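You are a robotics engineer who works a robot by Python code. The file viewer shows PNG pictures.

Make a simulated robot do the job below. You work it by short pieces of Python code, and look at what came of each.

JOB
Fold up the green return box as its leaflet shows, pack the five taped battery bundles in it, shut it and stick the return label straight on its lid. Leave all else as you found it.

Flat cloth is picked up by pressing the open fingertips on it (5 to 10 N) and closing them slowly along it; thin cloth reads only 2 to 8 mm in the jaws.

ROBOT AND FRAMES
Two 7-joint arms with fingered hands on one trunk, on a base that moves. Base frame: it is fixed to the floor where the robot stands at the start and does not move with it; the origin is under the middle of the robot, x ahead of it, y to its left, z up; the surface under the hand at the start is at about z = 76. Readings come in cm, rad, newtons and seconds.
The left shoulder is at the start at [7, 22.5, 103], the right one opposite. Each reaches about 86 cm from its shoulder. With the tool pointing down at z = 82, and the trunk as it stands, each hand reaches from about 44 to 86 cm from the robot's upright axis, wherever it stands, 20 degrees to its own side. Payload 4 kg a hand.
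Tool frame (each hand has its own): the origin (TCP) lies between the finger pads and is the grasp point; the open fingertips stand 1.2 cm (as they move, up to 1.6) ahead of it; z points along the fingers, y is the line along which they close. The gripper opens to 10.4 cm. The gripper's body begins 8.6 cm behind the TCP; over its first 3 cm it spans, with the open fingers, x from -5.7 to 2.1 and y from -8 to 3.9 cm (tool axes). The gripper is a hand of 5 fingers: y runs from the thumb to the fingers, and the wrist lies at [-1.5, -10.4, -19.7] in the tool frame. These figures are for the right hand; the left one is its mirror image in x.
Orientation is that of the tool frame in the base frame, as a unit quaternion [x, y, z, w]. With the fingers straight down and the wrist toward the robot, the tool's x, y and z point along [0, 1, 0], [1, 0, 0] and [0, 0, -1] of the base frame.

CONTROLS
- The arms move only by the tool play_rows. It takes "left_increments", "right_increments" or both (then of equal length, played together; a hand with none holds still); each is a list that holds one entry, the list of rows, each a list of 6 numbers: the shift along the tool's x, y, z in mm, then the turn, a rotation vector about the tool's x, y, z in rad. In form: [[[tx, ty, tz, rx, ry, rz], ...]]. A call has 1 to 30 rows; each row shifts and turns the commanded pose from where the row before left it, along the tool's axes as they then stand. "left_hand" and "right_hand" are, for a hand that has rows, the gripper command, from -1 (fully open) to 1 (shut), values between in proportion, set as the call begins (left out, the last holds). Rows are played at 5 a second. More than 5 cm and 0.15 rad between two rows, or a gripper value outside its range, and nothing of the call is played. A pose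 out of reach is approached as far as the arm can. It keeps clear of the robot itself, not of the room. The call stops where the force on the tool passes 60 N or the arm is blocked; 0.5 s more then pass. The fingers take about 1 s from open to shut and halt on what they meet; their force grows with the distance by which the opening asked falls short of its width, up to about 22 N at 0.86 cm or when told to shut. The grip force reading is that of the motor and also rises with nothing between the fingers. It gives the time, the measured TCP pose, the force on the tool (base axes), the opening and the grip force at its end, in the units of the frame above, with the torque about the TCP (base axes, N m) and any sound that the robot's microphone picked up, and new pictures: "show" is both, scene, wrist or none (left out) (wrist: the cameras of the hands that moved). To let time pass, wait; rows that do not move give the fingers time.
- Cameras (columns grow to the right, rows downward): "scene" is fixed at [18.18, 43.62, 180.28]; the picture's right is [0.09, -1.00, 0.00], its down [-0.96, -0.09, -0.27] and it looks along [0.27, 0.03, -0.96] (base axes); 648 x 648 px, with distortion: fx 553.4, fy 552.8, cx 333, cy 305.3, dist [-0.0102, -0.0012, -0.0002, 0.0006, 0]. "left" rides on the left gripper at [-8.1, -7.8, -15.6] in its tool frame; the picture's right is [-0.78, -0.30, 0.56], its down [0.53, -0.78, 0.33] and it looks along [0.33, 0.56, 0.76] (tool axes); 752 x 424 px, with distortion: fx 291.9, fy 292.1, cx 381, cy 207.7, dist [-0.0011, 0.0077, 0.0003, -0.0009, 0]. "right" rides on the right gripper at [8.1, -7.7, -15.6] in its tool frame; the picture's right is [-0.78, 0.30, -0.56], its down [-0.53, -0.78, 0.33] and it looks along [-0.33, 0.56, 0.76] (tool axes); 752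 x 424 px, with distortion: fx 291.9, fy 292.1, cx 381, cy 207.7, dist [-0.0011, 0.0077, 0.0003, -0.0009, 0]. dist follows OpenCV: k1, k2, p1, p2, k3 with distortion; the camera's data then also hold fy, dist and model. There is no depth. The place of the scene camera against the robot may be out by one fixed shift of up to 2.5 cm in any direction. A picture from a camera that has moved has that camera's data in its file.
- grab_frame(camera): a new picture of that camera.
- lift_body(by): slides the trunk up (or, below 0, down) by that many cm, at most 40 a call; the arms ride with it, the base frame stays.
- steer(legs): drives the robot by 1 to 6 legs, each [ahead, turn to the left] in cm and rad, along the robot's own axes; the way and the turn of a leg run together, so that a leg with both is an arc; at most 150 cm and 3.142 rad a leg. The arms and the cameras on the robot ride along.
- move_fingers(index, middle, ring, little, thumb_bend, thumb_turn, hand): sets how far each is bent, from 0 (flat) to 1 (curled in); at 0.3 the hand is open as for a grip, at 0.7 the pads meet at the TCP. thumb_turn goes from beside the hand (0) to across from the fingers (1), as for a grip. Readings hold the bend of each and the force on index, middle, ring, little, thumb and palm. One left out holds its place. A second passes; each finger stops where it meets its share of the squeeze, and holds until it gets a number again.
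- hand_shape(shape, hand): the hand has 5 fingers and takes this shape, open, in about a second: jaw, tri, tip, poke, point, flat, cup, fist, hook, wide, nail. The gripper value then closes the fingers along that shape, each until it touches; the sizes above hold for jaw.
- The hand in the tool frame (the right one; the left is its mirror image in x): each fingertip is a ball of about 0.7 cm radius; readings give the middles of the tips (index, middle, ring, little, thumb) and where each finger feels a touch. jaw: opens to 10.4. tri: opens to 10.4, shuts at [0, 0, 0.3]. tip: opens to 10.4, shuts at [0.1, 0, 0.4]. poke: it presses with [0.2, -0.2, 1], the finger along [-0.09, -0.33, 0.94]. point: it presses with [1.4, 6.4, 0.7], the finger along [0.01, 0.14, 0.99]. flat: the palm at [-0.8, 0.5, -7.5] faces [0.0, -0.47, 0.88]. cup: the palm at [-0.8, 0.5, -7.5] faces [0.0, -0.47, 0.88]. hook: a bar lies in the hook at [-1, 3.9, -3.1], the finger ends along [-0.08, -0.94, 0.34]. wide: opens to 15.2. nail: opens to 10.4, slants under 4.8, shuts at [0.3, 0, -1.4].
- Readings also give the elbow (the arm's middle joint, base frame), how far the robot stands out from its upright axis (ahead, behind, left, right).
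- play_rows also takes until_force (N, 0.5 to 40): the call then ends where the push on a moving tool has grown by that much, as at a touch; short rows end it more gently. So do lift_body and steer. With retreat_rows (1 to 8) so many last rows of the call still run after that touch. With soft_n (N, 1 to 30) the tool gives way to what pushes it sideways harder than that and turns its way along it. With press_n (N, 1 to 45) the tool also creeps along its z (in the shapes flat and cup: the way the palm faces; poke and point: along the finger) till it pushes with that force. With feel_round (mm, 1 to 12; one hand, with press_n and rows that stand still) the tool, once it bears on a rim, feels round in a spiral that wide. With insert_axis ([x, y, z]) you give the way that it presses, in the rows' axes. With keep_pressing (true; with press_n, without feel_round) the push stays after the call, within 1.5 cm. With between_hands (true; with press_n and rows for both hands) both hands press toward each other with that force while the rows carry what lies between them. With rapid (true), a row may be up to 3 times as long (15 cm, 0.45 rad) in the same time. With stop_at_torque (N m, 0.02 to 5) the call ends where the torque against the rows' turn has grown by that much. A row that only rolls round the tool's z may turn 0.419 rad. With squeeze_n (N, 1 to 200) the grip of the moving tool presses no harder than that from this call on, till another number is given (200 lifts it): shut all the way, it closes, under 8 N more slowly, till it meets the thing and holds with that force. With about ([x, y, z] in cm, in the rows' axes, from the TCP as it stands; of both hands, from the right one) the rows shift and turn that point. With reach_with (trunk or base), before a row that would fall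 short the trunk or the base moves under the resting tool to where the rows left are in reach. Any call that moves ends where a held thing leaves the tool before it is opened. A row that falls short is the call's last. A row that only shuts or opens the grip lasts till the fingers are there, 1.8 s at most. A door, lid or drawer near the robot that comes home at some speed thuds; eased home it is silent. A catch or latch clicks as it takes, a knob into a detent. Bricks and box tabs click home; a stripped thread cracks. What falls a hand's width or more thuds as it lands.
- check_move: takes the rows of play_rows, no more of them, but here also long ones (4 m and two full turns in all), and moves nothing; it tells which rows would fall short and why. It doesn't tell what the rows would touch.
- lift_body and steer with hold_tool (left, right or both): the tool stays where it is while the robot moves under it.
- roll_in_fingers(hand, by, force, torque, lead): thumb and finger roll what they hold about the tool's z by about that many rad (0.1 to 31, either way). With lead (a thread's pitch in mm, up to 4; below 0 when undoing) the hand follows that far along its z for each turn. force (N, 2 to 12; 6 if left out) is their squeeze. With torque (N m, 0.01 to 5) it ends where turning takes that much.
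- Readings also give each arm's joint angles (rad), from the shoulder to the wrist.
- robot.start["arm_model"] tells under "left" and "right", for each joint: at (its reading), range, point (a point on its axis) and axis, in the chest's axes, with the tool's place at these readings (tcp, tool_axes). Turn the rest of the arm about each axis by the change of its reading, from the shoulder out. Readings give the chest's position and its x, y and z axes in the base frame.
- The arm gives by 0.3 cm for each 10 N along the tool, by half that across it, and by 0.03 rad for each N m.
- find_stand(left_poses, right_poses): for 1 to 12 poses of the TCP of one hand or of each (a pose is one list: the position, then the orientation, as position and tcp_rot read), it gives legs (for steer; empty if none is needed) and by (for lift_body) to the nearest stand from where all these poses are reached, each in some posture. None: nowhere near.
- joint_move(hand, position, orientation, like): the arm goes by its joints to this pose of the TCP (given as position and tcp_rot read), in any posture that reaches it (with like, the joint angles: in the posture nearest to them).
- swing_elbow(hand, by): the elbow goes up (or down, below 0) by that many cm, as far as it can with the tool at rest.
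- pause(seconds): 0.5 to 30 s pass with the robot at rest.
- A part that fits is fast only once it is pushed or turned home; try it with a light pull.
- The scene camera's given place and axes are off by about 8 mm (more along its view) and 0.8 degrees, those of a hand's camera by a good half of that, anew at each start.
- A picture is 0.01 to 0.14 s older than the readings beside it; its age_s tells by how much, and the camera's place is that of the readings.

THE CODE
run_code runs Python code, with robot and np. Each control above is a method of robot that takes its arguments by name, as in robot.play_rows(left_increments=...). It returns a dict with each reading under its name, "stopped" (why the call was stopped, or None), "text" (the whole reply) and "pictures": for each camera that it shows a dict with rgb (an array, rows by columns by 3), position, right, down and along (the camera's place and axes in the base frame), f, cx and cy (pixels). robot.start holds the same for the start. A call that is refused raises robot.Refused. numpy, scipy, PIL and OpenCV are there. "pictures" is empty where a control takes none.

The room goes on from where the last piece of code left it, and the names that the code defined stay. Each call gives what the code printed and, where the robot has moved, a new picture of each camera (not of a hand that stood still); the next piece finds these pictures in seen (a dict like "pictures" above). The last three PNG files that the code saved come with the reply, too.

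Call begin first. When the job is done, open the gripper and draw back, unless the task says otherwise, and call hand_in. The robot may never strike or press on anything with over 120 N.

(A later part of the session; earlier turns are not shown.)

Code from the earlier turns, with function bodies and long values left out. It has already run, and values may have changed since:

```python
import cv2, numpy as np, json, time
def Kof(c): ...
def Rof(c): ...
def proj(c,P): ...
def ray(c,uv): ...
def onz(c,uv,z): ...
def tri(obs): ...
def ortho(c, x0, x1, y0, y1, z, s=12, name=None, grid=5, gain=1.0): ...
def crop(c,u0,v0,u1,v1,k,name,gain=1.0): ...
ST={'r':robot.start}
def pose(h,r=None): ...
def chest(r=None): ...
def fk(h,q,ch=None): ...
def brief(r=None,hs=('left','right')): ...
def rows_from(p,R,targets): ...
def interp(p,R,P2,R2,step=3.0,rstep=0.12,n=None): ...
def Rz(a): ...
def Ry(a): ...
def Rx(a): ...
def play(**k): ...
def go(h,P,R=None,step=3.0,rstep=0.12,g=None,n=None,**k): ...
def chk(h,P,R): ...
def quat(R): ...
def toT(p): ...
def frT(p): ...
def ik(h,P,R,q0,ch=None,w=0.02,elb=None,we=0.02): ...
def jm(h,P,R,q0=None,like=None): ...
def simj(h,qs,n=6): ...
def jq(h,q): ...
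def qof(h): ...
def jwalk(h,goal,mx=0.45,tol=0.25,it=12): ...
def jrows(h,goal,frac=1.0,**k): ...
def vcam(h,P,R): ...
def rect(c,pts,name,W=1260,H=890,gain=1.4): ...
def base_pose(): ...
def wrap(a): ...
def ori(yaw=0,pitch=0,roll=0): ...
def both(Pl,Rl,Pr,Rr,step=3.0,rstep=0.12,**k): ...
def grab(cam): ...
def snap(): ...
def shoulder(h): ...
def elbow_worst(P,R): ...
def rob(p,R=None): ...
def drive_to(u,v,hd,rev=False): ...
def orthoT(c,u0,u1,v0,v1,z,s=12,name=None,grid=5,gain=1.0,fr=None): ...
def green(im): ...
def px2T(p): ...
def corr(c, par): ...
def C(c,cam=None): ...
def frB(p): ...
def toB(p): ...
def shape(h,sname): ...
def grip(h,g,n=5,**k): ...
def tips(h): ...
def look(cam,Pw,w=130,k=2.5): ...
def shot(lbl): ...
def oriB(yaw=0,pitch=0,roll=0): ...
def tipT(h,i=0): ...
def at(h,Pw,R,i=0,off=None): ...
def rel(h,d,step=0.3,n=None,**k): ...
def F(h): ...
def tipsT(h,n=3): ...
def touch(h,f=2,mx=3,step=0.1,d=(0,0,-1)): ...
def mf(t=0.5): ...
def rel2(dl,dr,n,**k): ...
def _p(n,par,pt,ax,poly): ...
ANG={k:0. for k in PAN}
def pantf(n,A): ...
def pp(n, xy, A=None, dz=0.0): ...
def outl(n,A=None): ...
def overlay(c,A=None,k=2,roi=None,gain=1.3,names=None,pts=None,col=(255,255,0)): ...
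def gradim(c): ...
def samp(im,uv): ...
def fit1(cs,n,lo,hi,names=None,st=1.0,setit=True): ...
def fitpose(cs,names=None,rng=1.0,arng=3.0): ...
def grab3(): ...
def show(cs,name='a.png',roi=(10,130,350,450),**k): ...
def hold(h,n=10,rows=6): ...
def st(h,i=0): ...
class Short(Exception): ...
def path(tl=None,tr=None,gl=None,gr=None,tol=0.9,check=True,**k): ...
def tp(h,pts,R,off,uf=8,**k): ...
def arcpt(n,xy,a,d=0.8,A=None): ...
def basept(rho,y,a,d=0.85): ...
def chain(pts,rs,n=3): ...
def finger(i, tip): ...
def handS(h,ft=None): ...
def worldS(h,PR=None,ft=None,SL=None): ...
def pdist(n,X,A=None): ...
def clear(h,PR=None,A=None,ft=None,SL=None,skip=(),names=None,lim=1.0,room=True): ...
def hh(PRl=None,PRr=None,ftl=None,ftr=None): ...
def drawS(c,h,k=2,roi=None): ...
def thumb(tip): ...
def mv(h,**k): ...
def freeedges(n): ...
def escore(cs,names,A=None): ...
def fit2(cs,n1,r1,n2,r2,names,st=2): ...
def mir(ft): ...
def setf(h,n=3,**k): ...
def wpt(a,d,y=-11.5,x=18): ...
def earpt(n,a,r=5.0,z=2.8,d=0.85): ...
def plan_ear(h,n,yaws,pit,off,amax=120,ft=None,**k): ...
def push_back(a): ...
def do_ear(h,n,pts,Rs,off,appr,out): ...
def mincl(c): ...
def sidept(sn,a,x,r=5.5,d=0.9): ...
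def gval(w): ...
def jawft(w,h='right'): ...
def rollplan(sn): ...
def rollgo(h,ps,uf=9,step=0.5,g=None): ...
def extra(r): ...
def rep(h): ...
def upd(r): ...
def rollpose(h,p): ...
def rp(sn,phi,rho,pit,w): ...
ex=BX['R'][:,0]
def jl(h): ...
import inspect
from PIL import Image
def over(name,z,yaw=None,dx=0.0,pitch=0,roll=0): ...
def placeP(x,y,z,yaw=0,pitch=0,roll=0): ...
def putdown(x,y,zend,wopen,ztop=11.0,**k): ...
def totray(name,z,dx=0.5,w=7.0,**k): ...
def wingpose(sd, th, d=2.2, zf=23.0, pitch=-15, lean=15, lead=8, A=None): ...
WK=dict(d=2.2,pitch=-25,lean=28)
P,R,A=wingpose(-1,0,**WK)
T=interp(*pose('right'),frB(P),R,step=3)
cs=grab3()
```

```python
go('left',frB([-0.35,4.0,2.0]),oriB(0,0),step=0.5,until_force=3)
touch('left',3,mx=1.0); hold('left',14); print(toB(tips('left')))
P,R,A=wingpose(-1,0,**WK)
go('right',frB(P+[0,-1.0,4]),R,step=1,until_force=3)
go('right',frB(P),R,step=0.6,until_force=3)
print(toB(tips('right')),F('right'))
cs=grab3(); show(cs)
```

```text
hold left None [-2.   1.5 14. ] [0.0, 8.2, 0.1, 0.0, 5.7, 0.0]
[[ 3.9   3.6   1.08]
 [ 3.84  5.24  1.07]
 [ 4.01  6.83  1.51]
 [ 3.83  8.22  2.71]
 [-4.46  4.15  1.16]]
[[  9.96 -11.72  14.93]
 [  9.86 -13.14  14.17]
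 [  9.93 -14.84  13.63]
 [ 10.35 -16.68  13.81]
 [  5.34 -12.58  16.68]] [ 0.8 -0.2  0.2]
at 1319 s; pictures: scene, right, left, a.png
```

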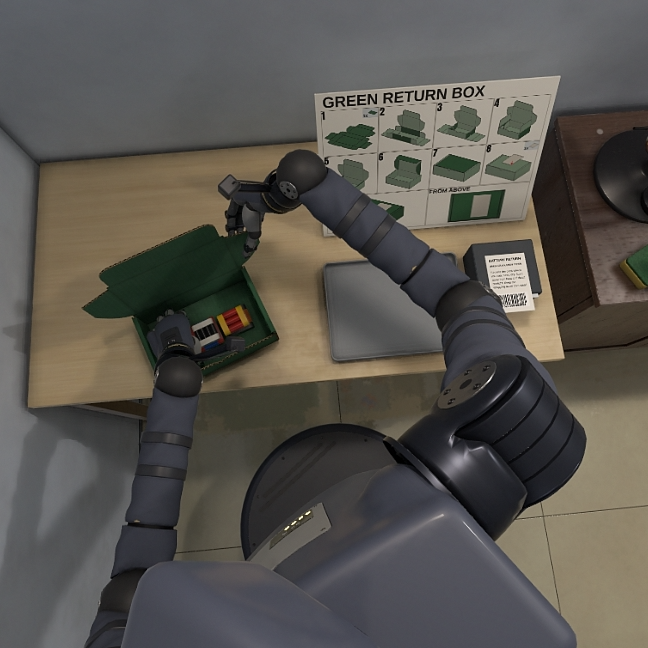

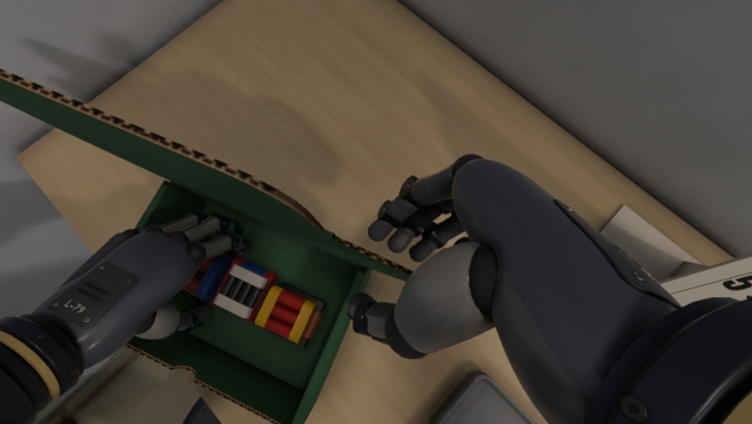

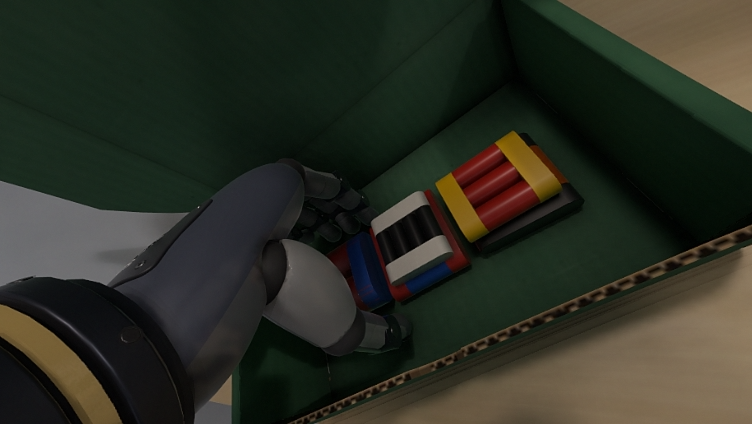

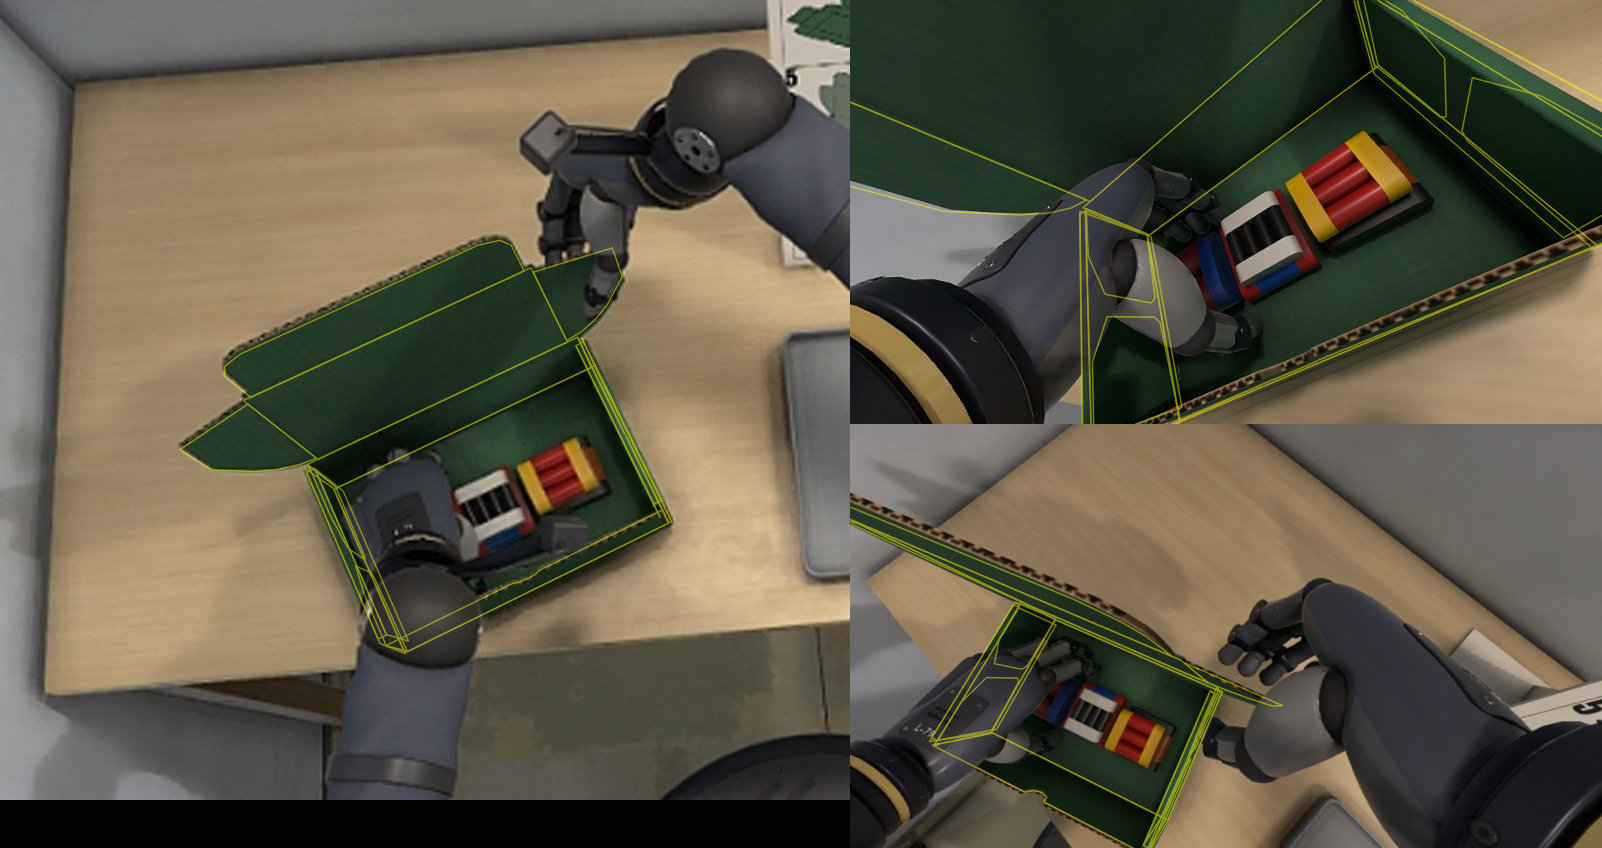

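```python
grip('right',gval(0.35),n=6,squeeze_n=200); rep('right'); print(toB(tips('right')))
def wturn(h,sd,t0,t1,st_=4,uf=10,**kw):
    k=dict(WK); k.update(kw); T=[]
    for th in np.linspace(t0,t1,int(abs(t1-t0)/st_)+1)[1:]:
        p_,R_,_=wingpose(sd,th,**k); T.append((frB(p_),R_))
    r=path(tr=T,until_force=uf) if h=='right' else path(tl=T,until_force=uf)
    print(t1,'F',F(h),'other',F('left' if h=='right' else 'right'),'ff',ST['r'][h+'_finger forces'],'w',ST['r'][h+'_grip_width']); return r
wturn('right',-1,0,30); wturn('right',-1,30,60)
cs=grab3(); print(fit1(cs,'wingR',20,80)); print(fit1(cs,'lid',-12,12)); show(cs); print(ANG['wingR'],ANG['lid'])
```

```text
w 0.49 ff [1.6, 0.8, 1.6, 0.1, 2.4, 0.0] F [ 2.    0.77 -0.1 ] mid [  8.29 -13.31  14.86] th [  6.78 -12.54  16.31] 
[[  8.37 -11.75  15.68]
 [  8.29 -13.31  14.86]
 [  7.99 -15.    14.36]
 [  8.13 -16.97  14.85]
 [  6.78 -12.54  16.31]]
30 F [ 2.3 -2.7 -0.1] other [-2.5  1.1 14.2] ff [0.2, 0.0, 3.1, 0.1, 1.2, 0.1] w 0.5
60 F [ 2.3 -4.2  0.8] other [-0.5  0.7 12.6] ff [2.4, 1.0, 2.3, 0.0, 2.1, 0.0] w 0.29
fit wingR 80.0 score 0.087 next [ 0.06 73.  ]
80.0
Traceback (most recent call last):
  File "code128", line 10, in <module>
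    cs=grab3(); print(fit1(cs,'wingR',20,80)); print(fit1(cs,'lid',-12,12)); show(cs); print(ANG['wingR'],ANG['lid'])
                                                     ~~~~^^^^^^^^^^^^^^^^^
  File "code59", line 18, in escore
    Pa=frB(np.vstack(Pa)); Pb=frB(np.vstack(Pb)); sc=0
           ~~~~~~~~~^^^^
ValueError: need at least one array to concatenate
at 1326 s; pictures: scene, right
```

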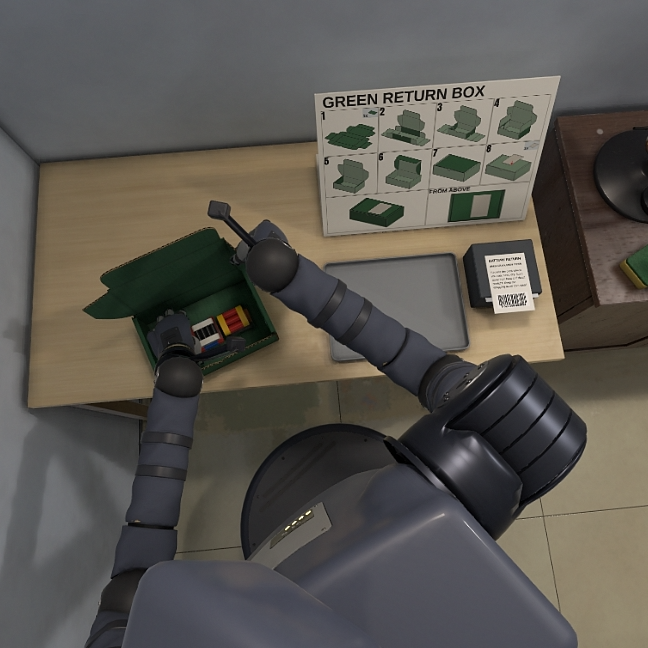

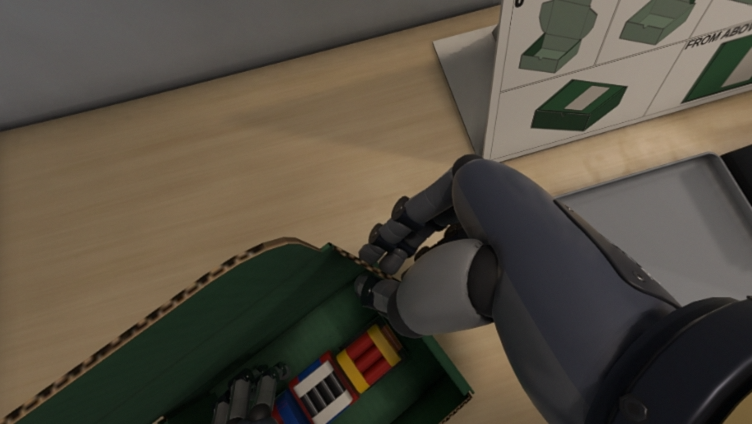

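```python
wturn('right',-1,60,92)
wturn('right',-1,92,116)
ANG['wingR']=120
cs=grab3(); show(cs)
Image.fromarray(cs[2]['rgb'][130:424,200:560]).resize((1080,882),Image.LANCZOS).save('c.png')
```

```text
92 F [ 2.1 -3.1  0.3] other [-1.6  0.7 13.2] ff [3.1, 2.1, 1.6, 0.0, 3.0, 0.1] w 0.37
116 F [ 1.7 -3.7  2.5] other [-0.7  1.2 13.4] ff [2.9, 2.4, 1.7, 0.1, 2.8, 0.0] w 0.46
at 1330 s; pictures: scene, right, a.png, c.png
```

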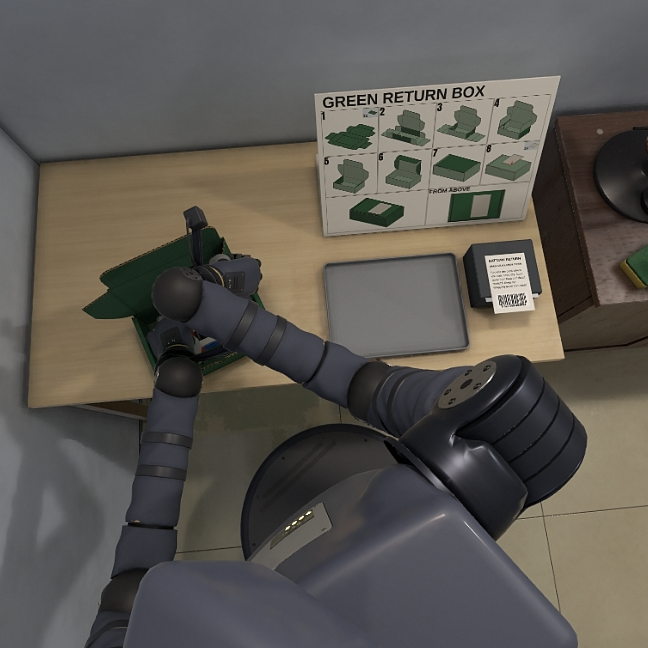

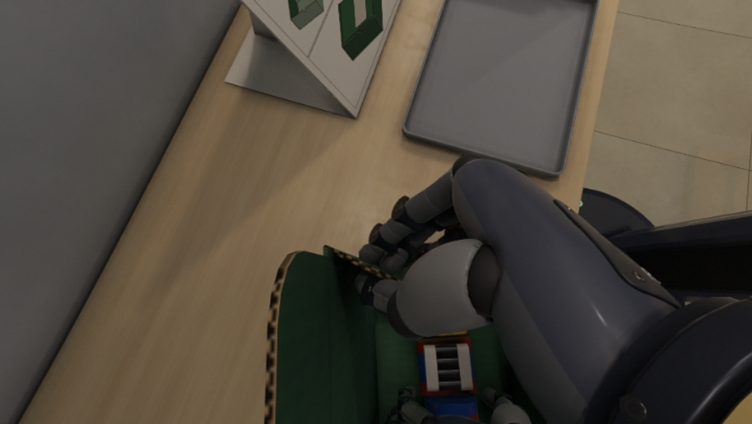

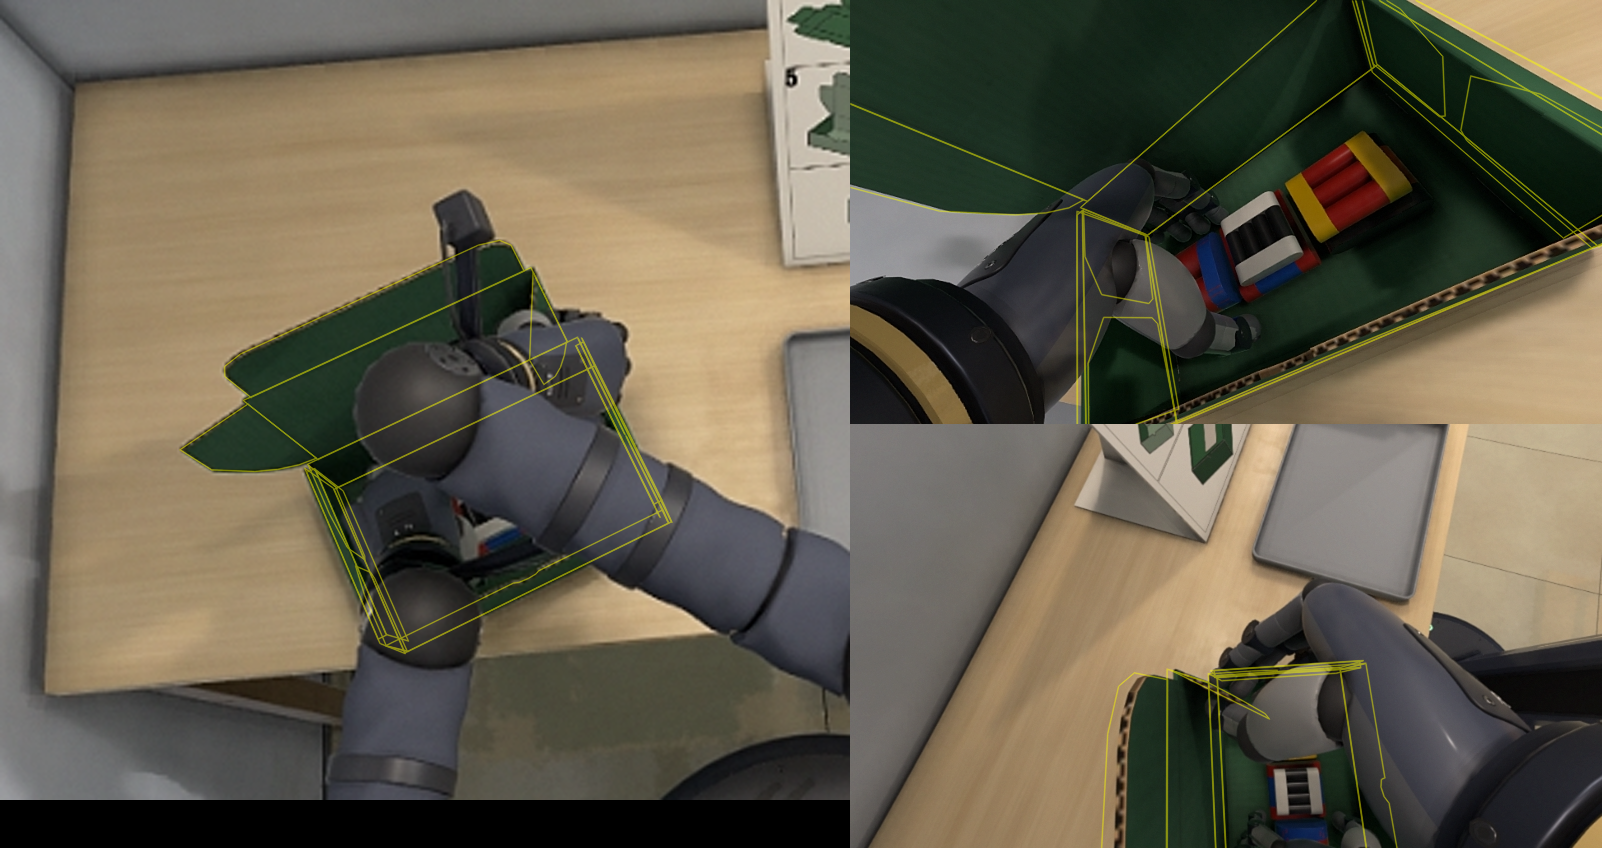

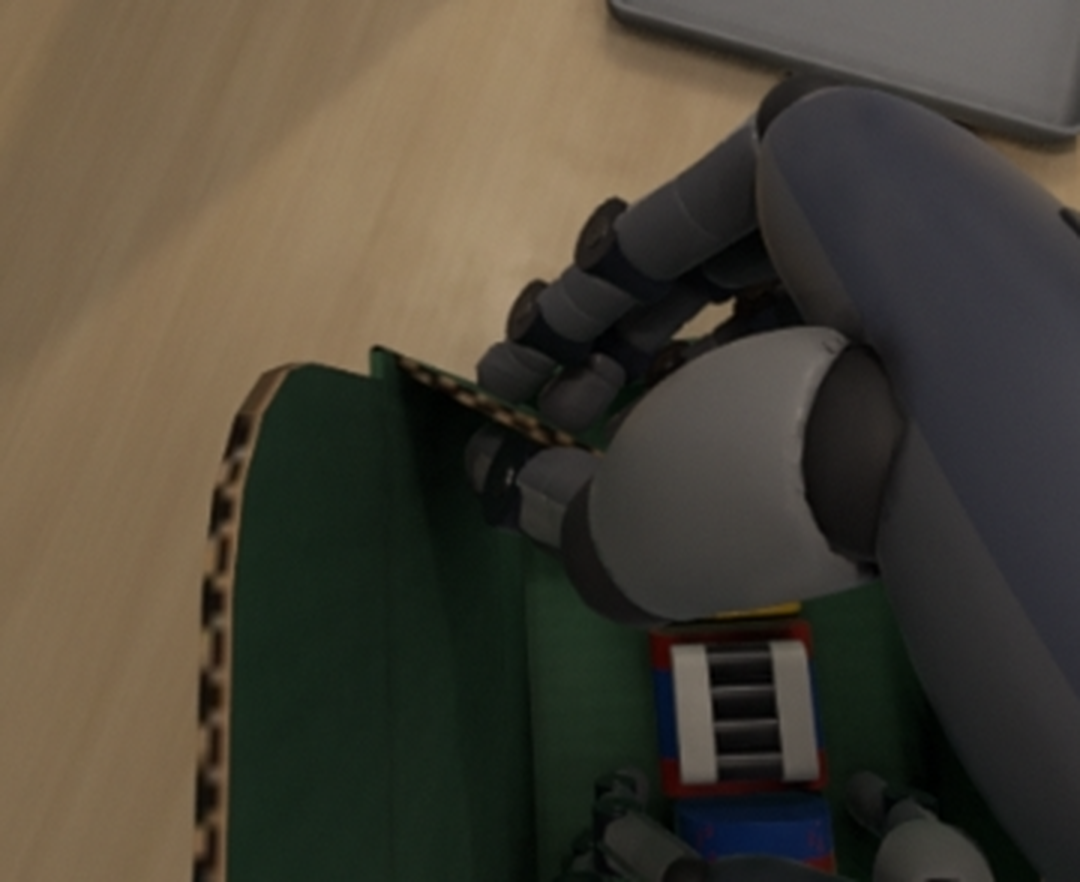

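```python
wturn('right',-1,116,121,st_=2.5)
grip('right',gval(0.35),n=3)
wturn('right',-1,121,92)
grip('right',gval(3.2),n=5)
rel('right',[0,0,0]-ex*1.0+np.array([0,0,5.5]),step=1,until_force=4)
cs=grab3()
for a in (92,):
    ANG['wingR']=a
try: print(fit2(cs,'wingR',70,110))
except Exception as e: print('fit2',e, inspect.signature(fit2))
show(cs)
orthoT(C(cs[2]),-2,12,-16,-2,18.8,s=50,name='b.png',grid=1,gain=1.5,fr=frB);
```

```text
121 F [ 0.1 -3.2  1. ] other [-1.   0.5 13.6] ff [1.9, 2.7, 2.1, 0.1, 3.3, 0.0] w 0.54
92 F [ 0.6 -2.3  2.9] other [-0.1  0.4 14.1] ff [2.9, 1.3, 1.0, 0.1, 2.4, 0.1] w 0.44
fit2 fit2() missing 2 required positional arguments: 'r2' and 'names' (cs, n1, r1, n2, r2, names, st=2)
at 1340 s; pictures: scene, right, a.png, b.png
```

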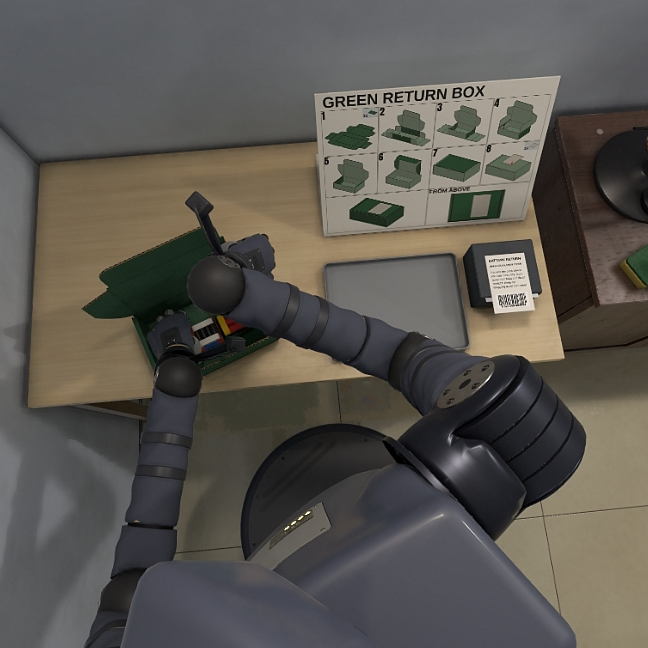

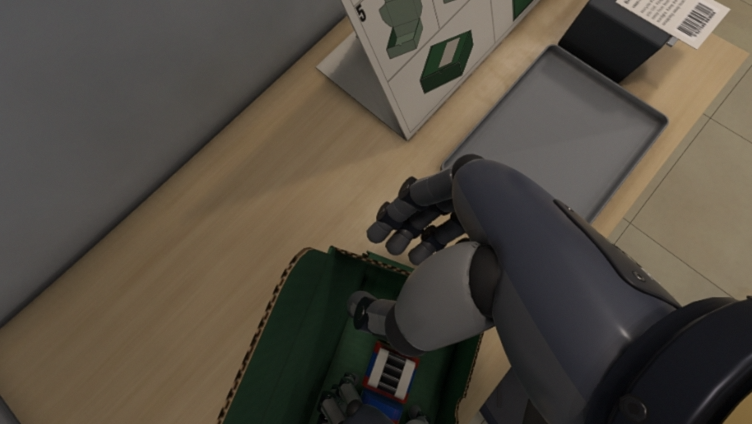

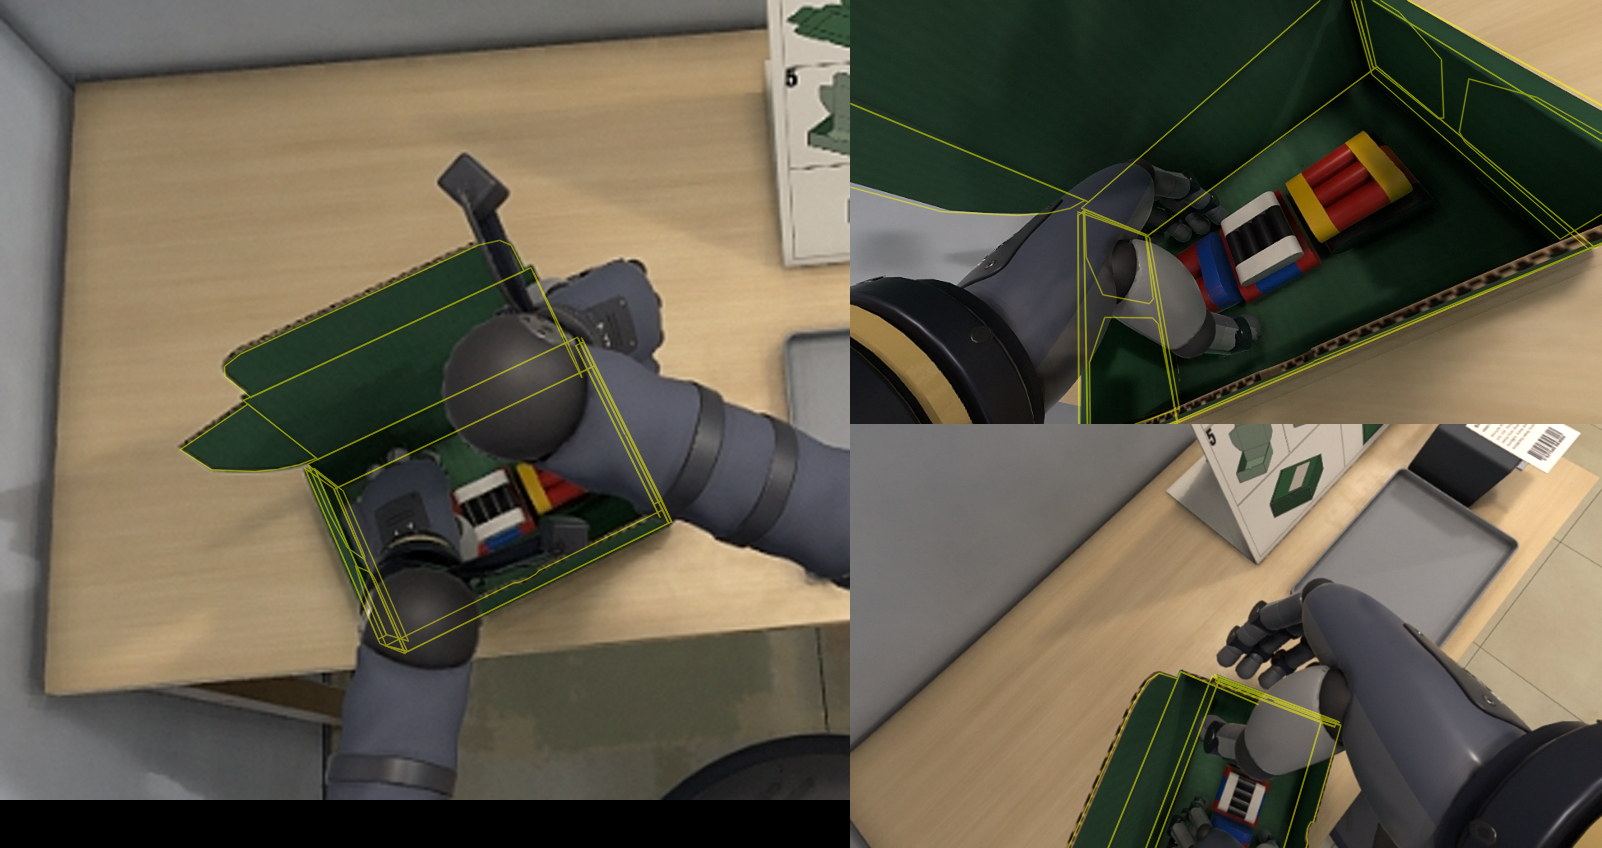

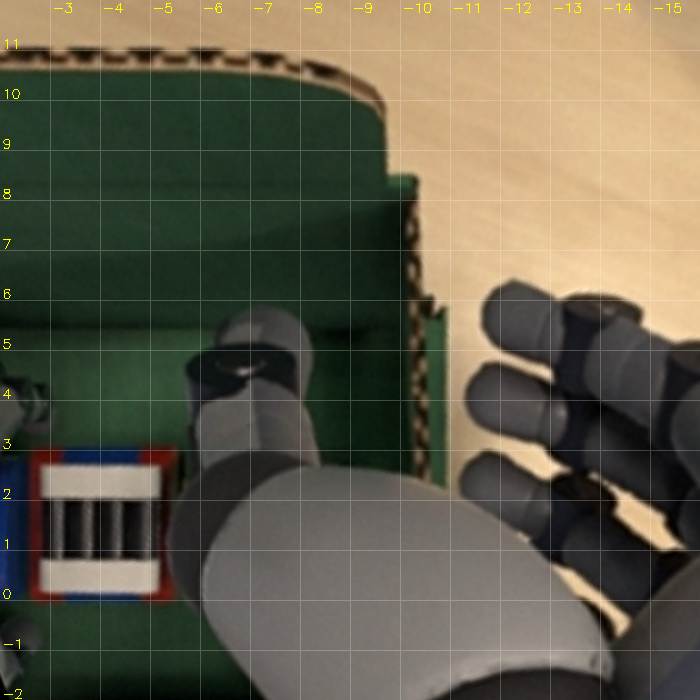

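```python
ANG['wingR']=89
p=toB(pose('right')[0]); 
go('right',frB(p+[-3,-3,4]),pose('right')[1],step=1.5)
go('right',frB([-6,-20,22]),oriB(-20,0))
# left out
go('left',frB([-0.35,4.0,4]),oriB(0,0),step=0.6)
go('left',frB([-0.8,4.0,11]),oriB(0,0),step=1.5)
P,R,A=wingpose(1,0,**WK); print(P, elbow_worst(frB(P+[-0.3,2.5,8]),R), elbow_worst(frB(P),R))
go('left',frB([-3,13,20]),oriB(0,-10,-10),g=gval(3.6)); jl('left')
print(toT(pose('left')[0]+pose('left')[1]@np.array([1.5,-10.4,-19.7])))
```

```text
Traceback (most recent call last):
  File "code131", line 7, in <module>
    go('left',frB([-0.35,4.0,4]),oriB(0,0),step=0.6)
    ~~^^^^^^^^^^^^^^^^^^^^^^^^^^^^^^^^^^^^^^^^^^^^^^
  File "code42", line 32, in path
    if e>tol: raise Short('%s off target by %.1f: %s'%(h,e,r['text'][:300]))
              ^^^^^^^^^^^^^^^^^^^^^^^^^^^^^^^^^^^^^^^^^^^^^^^^^^^^^^^^^^^^^^
Short: left off target by 0.9: t: 1345.2
left_position: [37.24, 70.78, 79.1]
left_tcp_rot: [0.488, 0.873, -0.002, -0.003]
left_contact_force: [-0.4, 0.4, 0.4]
left_moment: [0.01, 0.02, 0.01]
left_grip_width: 6.78
left_grasp_force: 0.0
left_shape: jaw
left_bend: [0.44, 0.44, 0.44, 0.44, 0.44, 0.99]
left_finger forces: [0.0, 0.1, 0
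at 1345 s; pictures: scene, right, left
```

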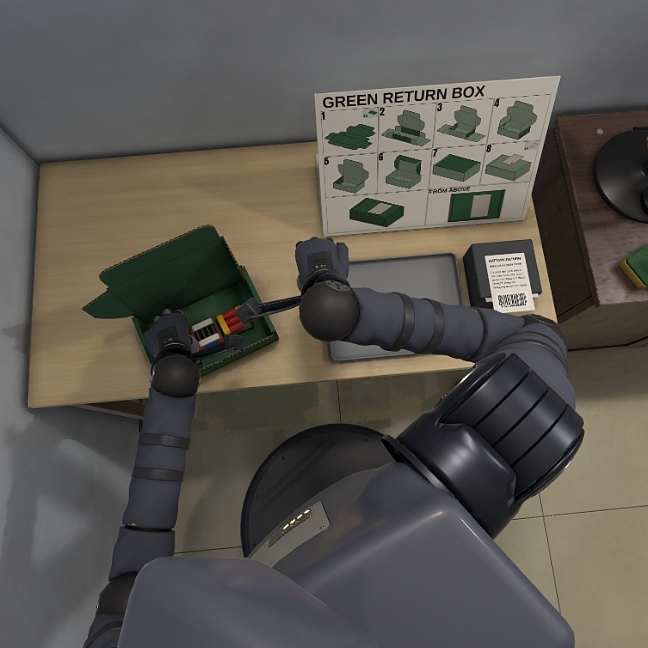

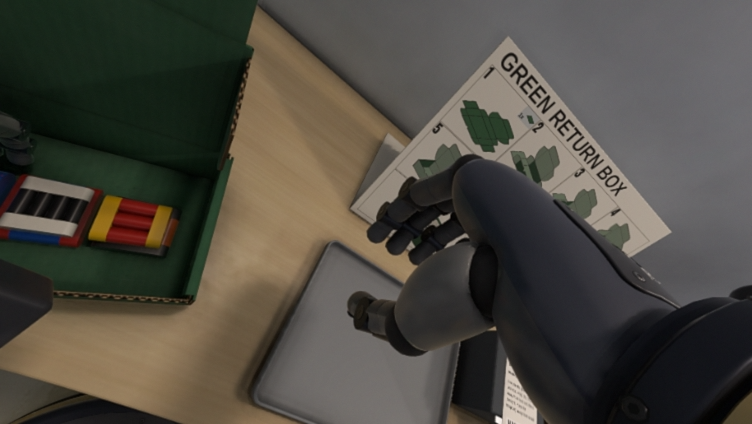

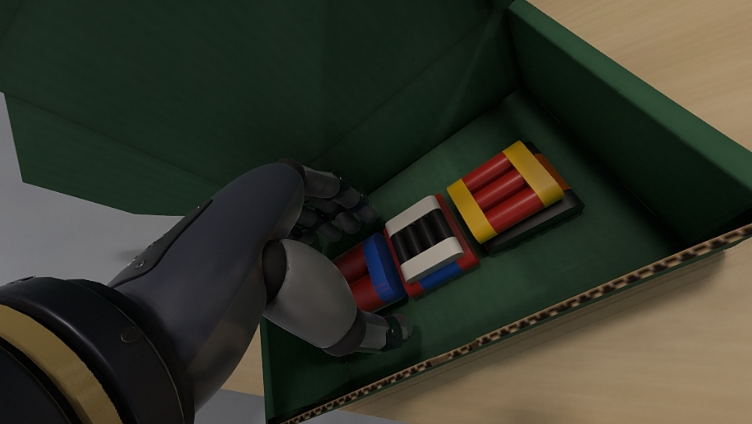

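```python
go('left',frB([-0.8,4.0,11]),oriB(0,0),step=1.5)
P,R,A=wingpose(1,0,**WK); print(P, elbow_worst(frB(P+[-0.3,2.5,8]),R), elbow_worst(frB(P),R))
go('left',frB([-3,13,20]),oriB(0,-10,10),g=gval(3.6)); jl('left')
print(toT(pose('left')[0]+pose('left')[1]@np.array([1.5,-10.4,-19.7])))
print(toT(frB(P+[-0.3,1.5,8])+R@np.array([1.5,-10.4,-19.7])))
```

```text
[ 7.86 12.4  15.94] (np.float64(-7.725824636510948), np.float64(-10.223371400142243)) (np.float64(-10.682698701716795), np.float64(-12.4576425066737))
left [ 0.54  0.25 -0.85  1.85  0.18 -1.69  0.55] elbT [-29.8  -20.11  30.52]
[ -2.13 -29.7   41.18]
[  6.86 -11.16  42.88]
at 1348 s; pictures: scene, left
```

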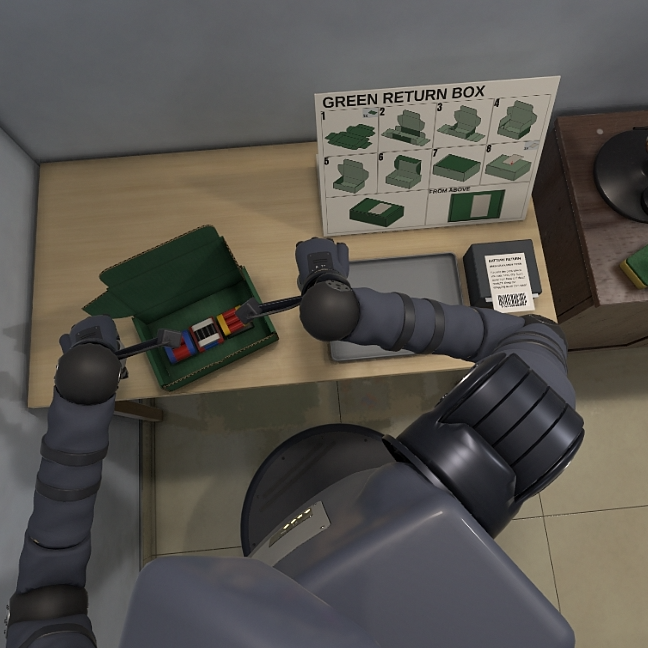

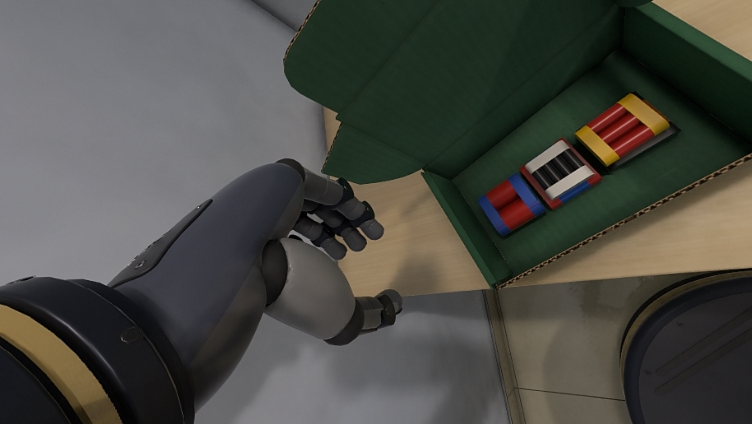

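```python
P,R,A=wingpose(1,0,**WK)
Pa=frB(P+[-0.2,1.3,6.5])
T=interp(*pose('left'),frB([1,14.5,23.5]),oriB(0,-18,-10),step=3)
T+=interp(*T[-1],Pa,R,step=3); T+=interp(Pa,R,frB(P),R,step=3)
for th in range(10,131,10):
    p_,R_,_=wingpose(1,th,**WK); T.append((frB(p_),R_))
print(len(T), robot.check_move(left_increments=[rows_from(*pose('left'),T)])['text'])
for t in T[:12]: print(toB(t[0]),clear('left',t,ft=jawft(3.6,'left'),lim=2), elbow_worst(*t))
```

```text
23 every row is in reach
left fingertips at the last pose, as now bent (base frame): [[38.8, 79.7, 90.9], [38.5, 78.2, 90.1], [38.0, 76.7, 89.6], [37.0, 75.1, 89.8], [43.0, 77.3, 92.6]]
[-2.07 13.42 20.92] {} (np.float64(-7.612749181985947), np.float64(-27.17757463522574))
[-1.05 13.78 21.78] {} (np.float64(-7.0529248319835105), np.float64(-24.632192890664342))
[-0.02 14.14 22.64] {} (np.float64(-6.638289179329195), np.float64(-22.07768091686934))
[ 1.  14.5 23.5] {} (np.float64(-6.355412730899296), np.float64(-19.53027181682389))
[ 3.22 14.23 23.15] {} (np.float64(-6.73895716816731), np.float64(-16.69611191657401))
[ 5.44 13.97 22.79] {'wingL': (1.9, 'middletip')} (np.float64(-7.391384041379922), np.float64(-13.946730836496398))
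[ 7.66 13.7  22.44] {'wingL': (1.9, 'middletip')} (np.float64(-8.404964565871529), np.float64(-11.311314103702072))
[ 7.73 13.27 20.27] {'wingL': (1.0, 'middletip')} (np.float64(-9.059356689466602), np.float64(-11.693423571359286))
[ 7.8  12.83 18.1 ] {'lid': (1.9, 'indextip'), 'wingL': (1.1, 'middletip')} (np.float64(-9.817927596857118), np.float64(-12.075533039016484))
[ 7.86 12.4  15.94] {'lid': (1.8, 'indextip'), 'wingL': (1.2, 'middletip')} (np.float64(-10.697119488547434), np.float64(-12.4576425066737))
[ 7.48 12.37 15.95] {'lid': (1.8, 'indextip'), 'wingL': (0.4, 'ringtip')} (np.float64(-9.474219896405762), np.float64(-13.918871115961961))
[ 7.11 12.27 15.96] {'lid': (1.8, 'indextip'), 'wingL': (-0.4, 'ringtip')} (np.float64(-8.717049421119139), np.float64(-15.696197484547413))
at 1348 s; pictures: scene
```

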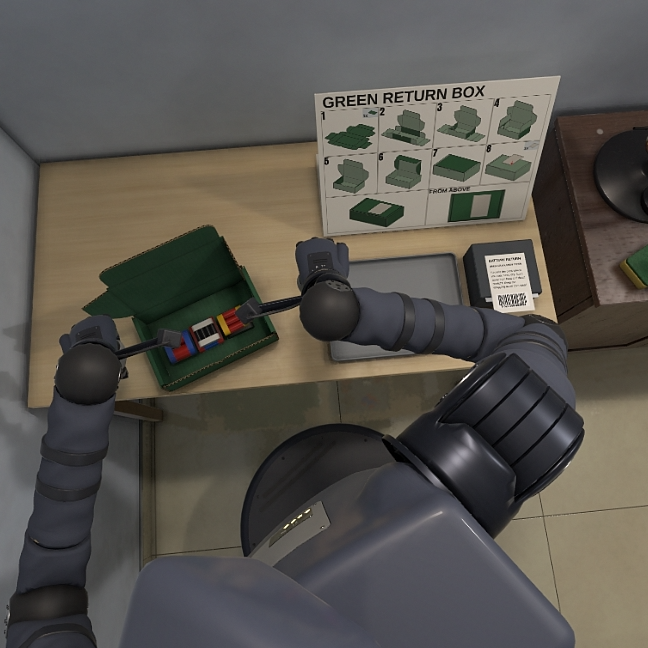

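```python
path(tl=T[:7]); jl('left')
print(clear('right',(frB([-0.35,-3.2,1.5]),oriB(0,0)),ft=jawft(6.8),lim=1.5), clear('right',(frB([-0.8,-3.2,11]),oriB(0,0)),ft=jawft(6.8),lim=1.5))
for th in (0,60,90,121):
    p_,R_,_=wingpose(1,th,**WK); print(th,hh((frB(p_),R_),(frB([-0.35,-3.2,1.5]),oriB(0,0)),jawft(0.4,'left'),jawft(6.8)))
go('right',frB([-7,-8,14]),oriB(0,0),g=gval(6.8))
go('right',frB([-0.8,-3.2,11]),oriB(0,0),step=2)
go('right',frB([-0.35,-3.2,4.8]),oriB(0,0),step=1,until_force=4)
cs=grab3(); show(cs)
```

```text
left [ 0.79  0.17 -0.55  1.18  0.9  -1.44  0.39] elbT [-22.64 -17.77  35.51]
{'base': (0.1, 'indextip'), 'front': (0.6, 'thumb'), 'back': (1.0, 'middle'), 'table': (0.4, 'indextip')} {'wingR': (1.2, 'little')}
0 (13.2, 'thumb', 'cam')
60 (10.8, 'thumb', 'cam')
90 (6.9, 'palm', 'cam')
121 (3.7, 'palm', 'cam')
at 1357 s; pictures: scene, right, left, a.png
```

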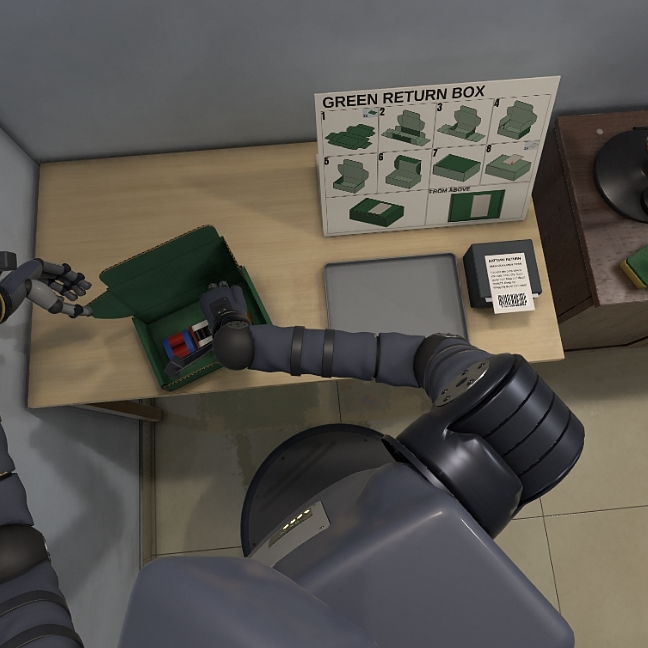

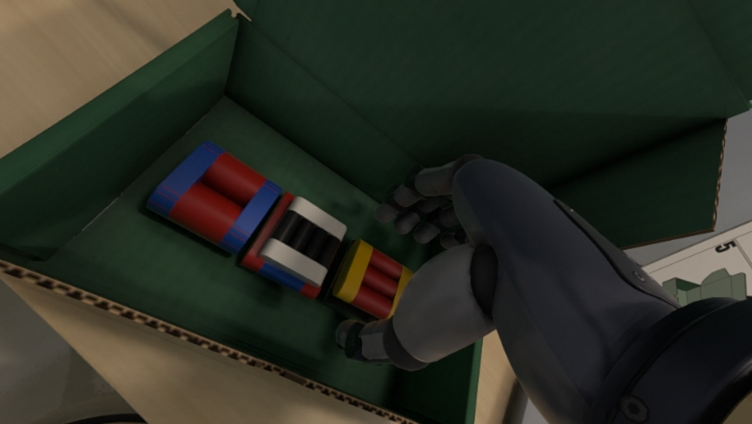

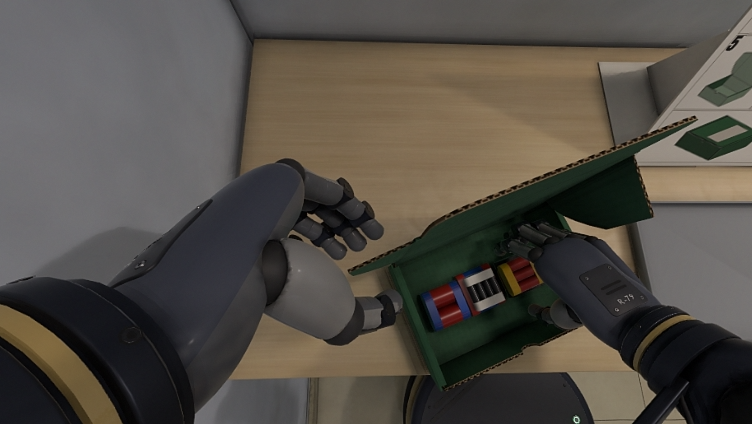

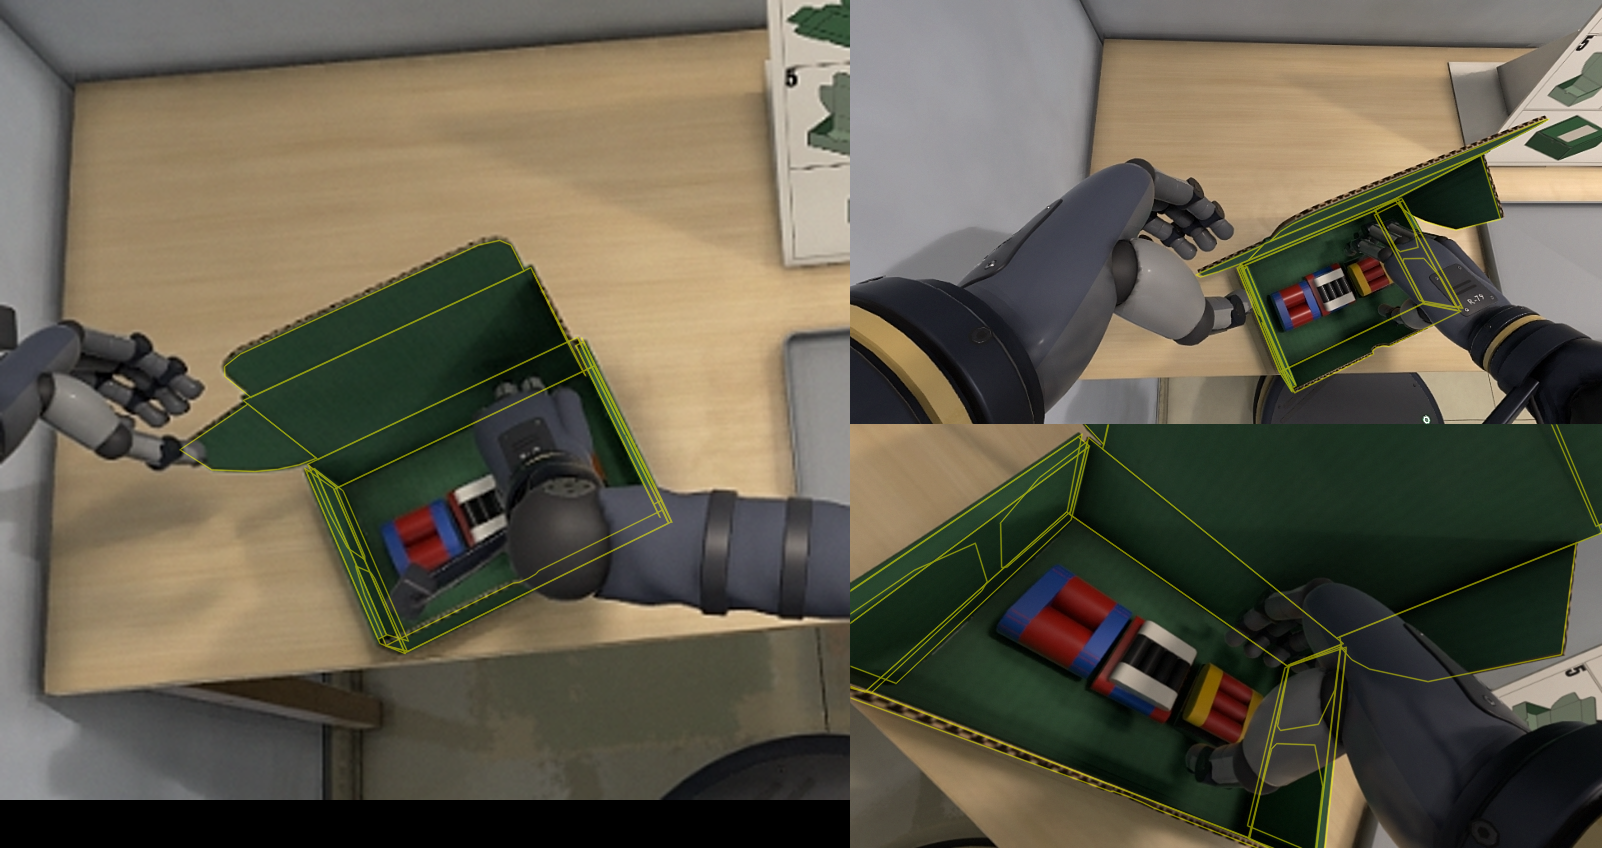

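```python
go('right',frB([-0.35,-3.2,2.0]),oriB(0,0),step=0.5,until_force=3)
touch('right',3,mx=1.0); hold('right',14); print(toB(tips('right')))
P,R,A=wingpose(1,0,**WK)
go('left',frB(P),R,step=0.8,until_force=3); print(toB(tips('left')),F('left'))
grip('left',gval(0.35),n=6,squeeze_n=200); rep('left')
wturn('left',1,0,30); wturn('left',1,30,60); jl('left')
```

```text
hold right None [ 1.2 -2.1 15.1] [0.0, 7.3, 0.1, 0.0, 7.4, 0.0]
[[ 3.87 -2.5   1.08]
 [ 3.9  -4.21  0.93]
 [ 4.06 -5.79  1.41]
 [ 3.93 -7.32  2.58]
 [-4.48 -3.11  1.01]]
[[10.38 11.4  14.93]
 [10.19 12.93 14.1 ]
 [10.14 14.51 13.68]
 [10.55 16.43 13.84]
 [ 5.64 12.3  16.63]] [-0.1  0.6 -0.8]
w 0.57 ff [2.2, 1.4, 0.6, 0.0, 3.3, 0.0] F [0.93 0.37 0.2 ] mid [ 8.71 13.09 14.74] th [ 7.25 12.32 16.09] 
30 F [ 0.9  2.6 -0.2] other [-1.2 -2.7 13.8] ff [0.5, 2.5, 2.1, 0.1, 2.7, 0.0] w 0.42
60 F [-1.9  3.4  0. ] other [ 1.8 -0.5 12.6] ff [0.1, 2.5, 1.4, 0.0, 0.6, 0.1] w 0.26
left [ 0.51  0.21 -0.76  1.57  0.23 -1.33  1.74] elbT [-29.83 -21.32  29.65]
at 1373 s; pictures: scene, right, left
```

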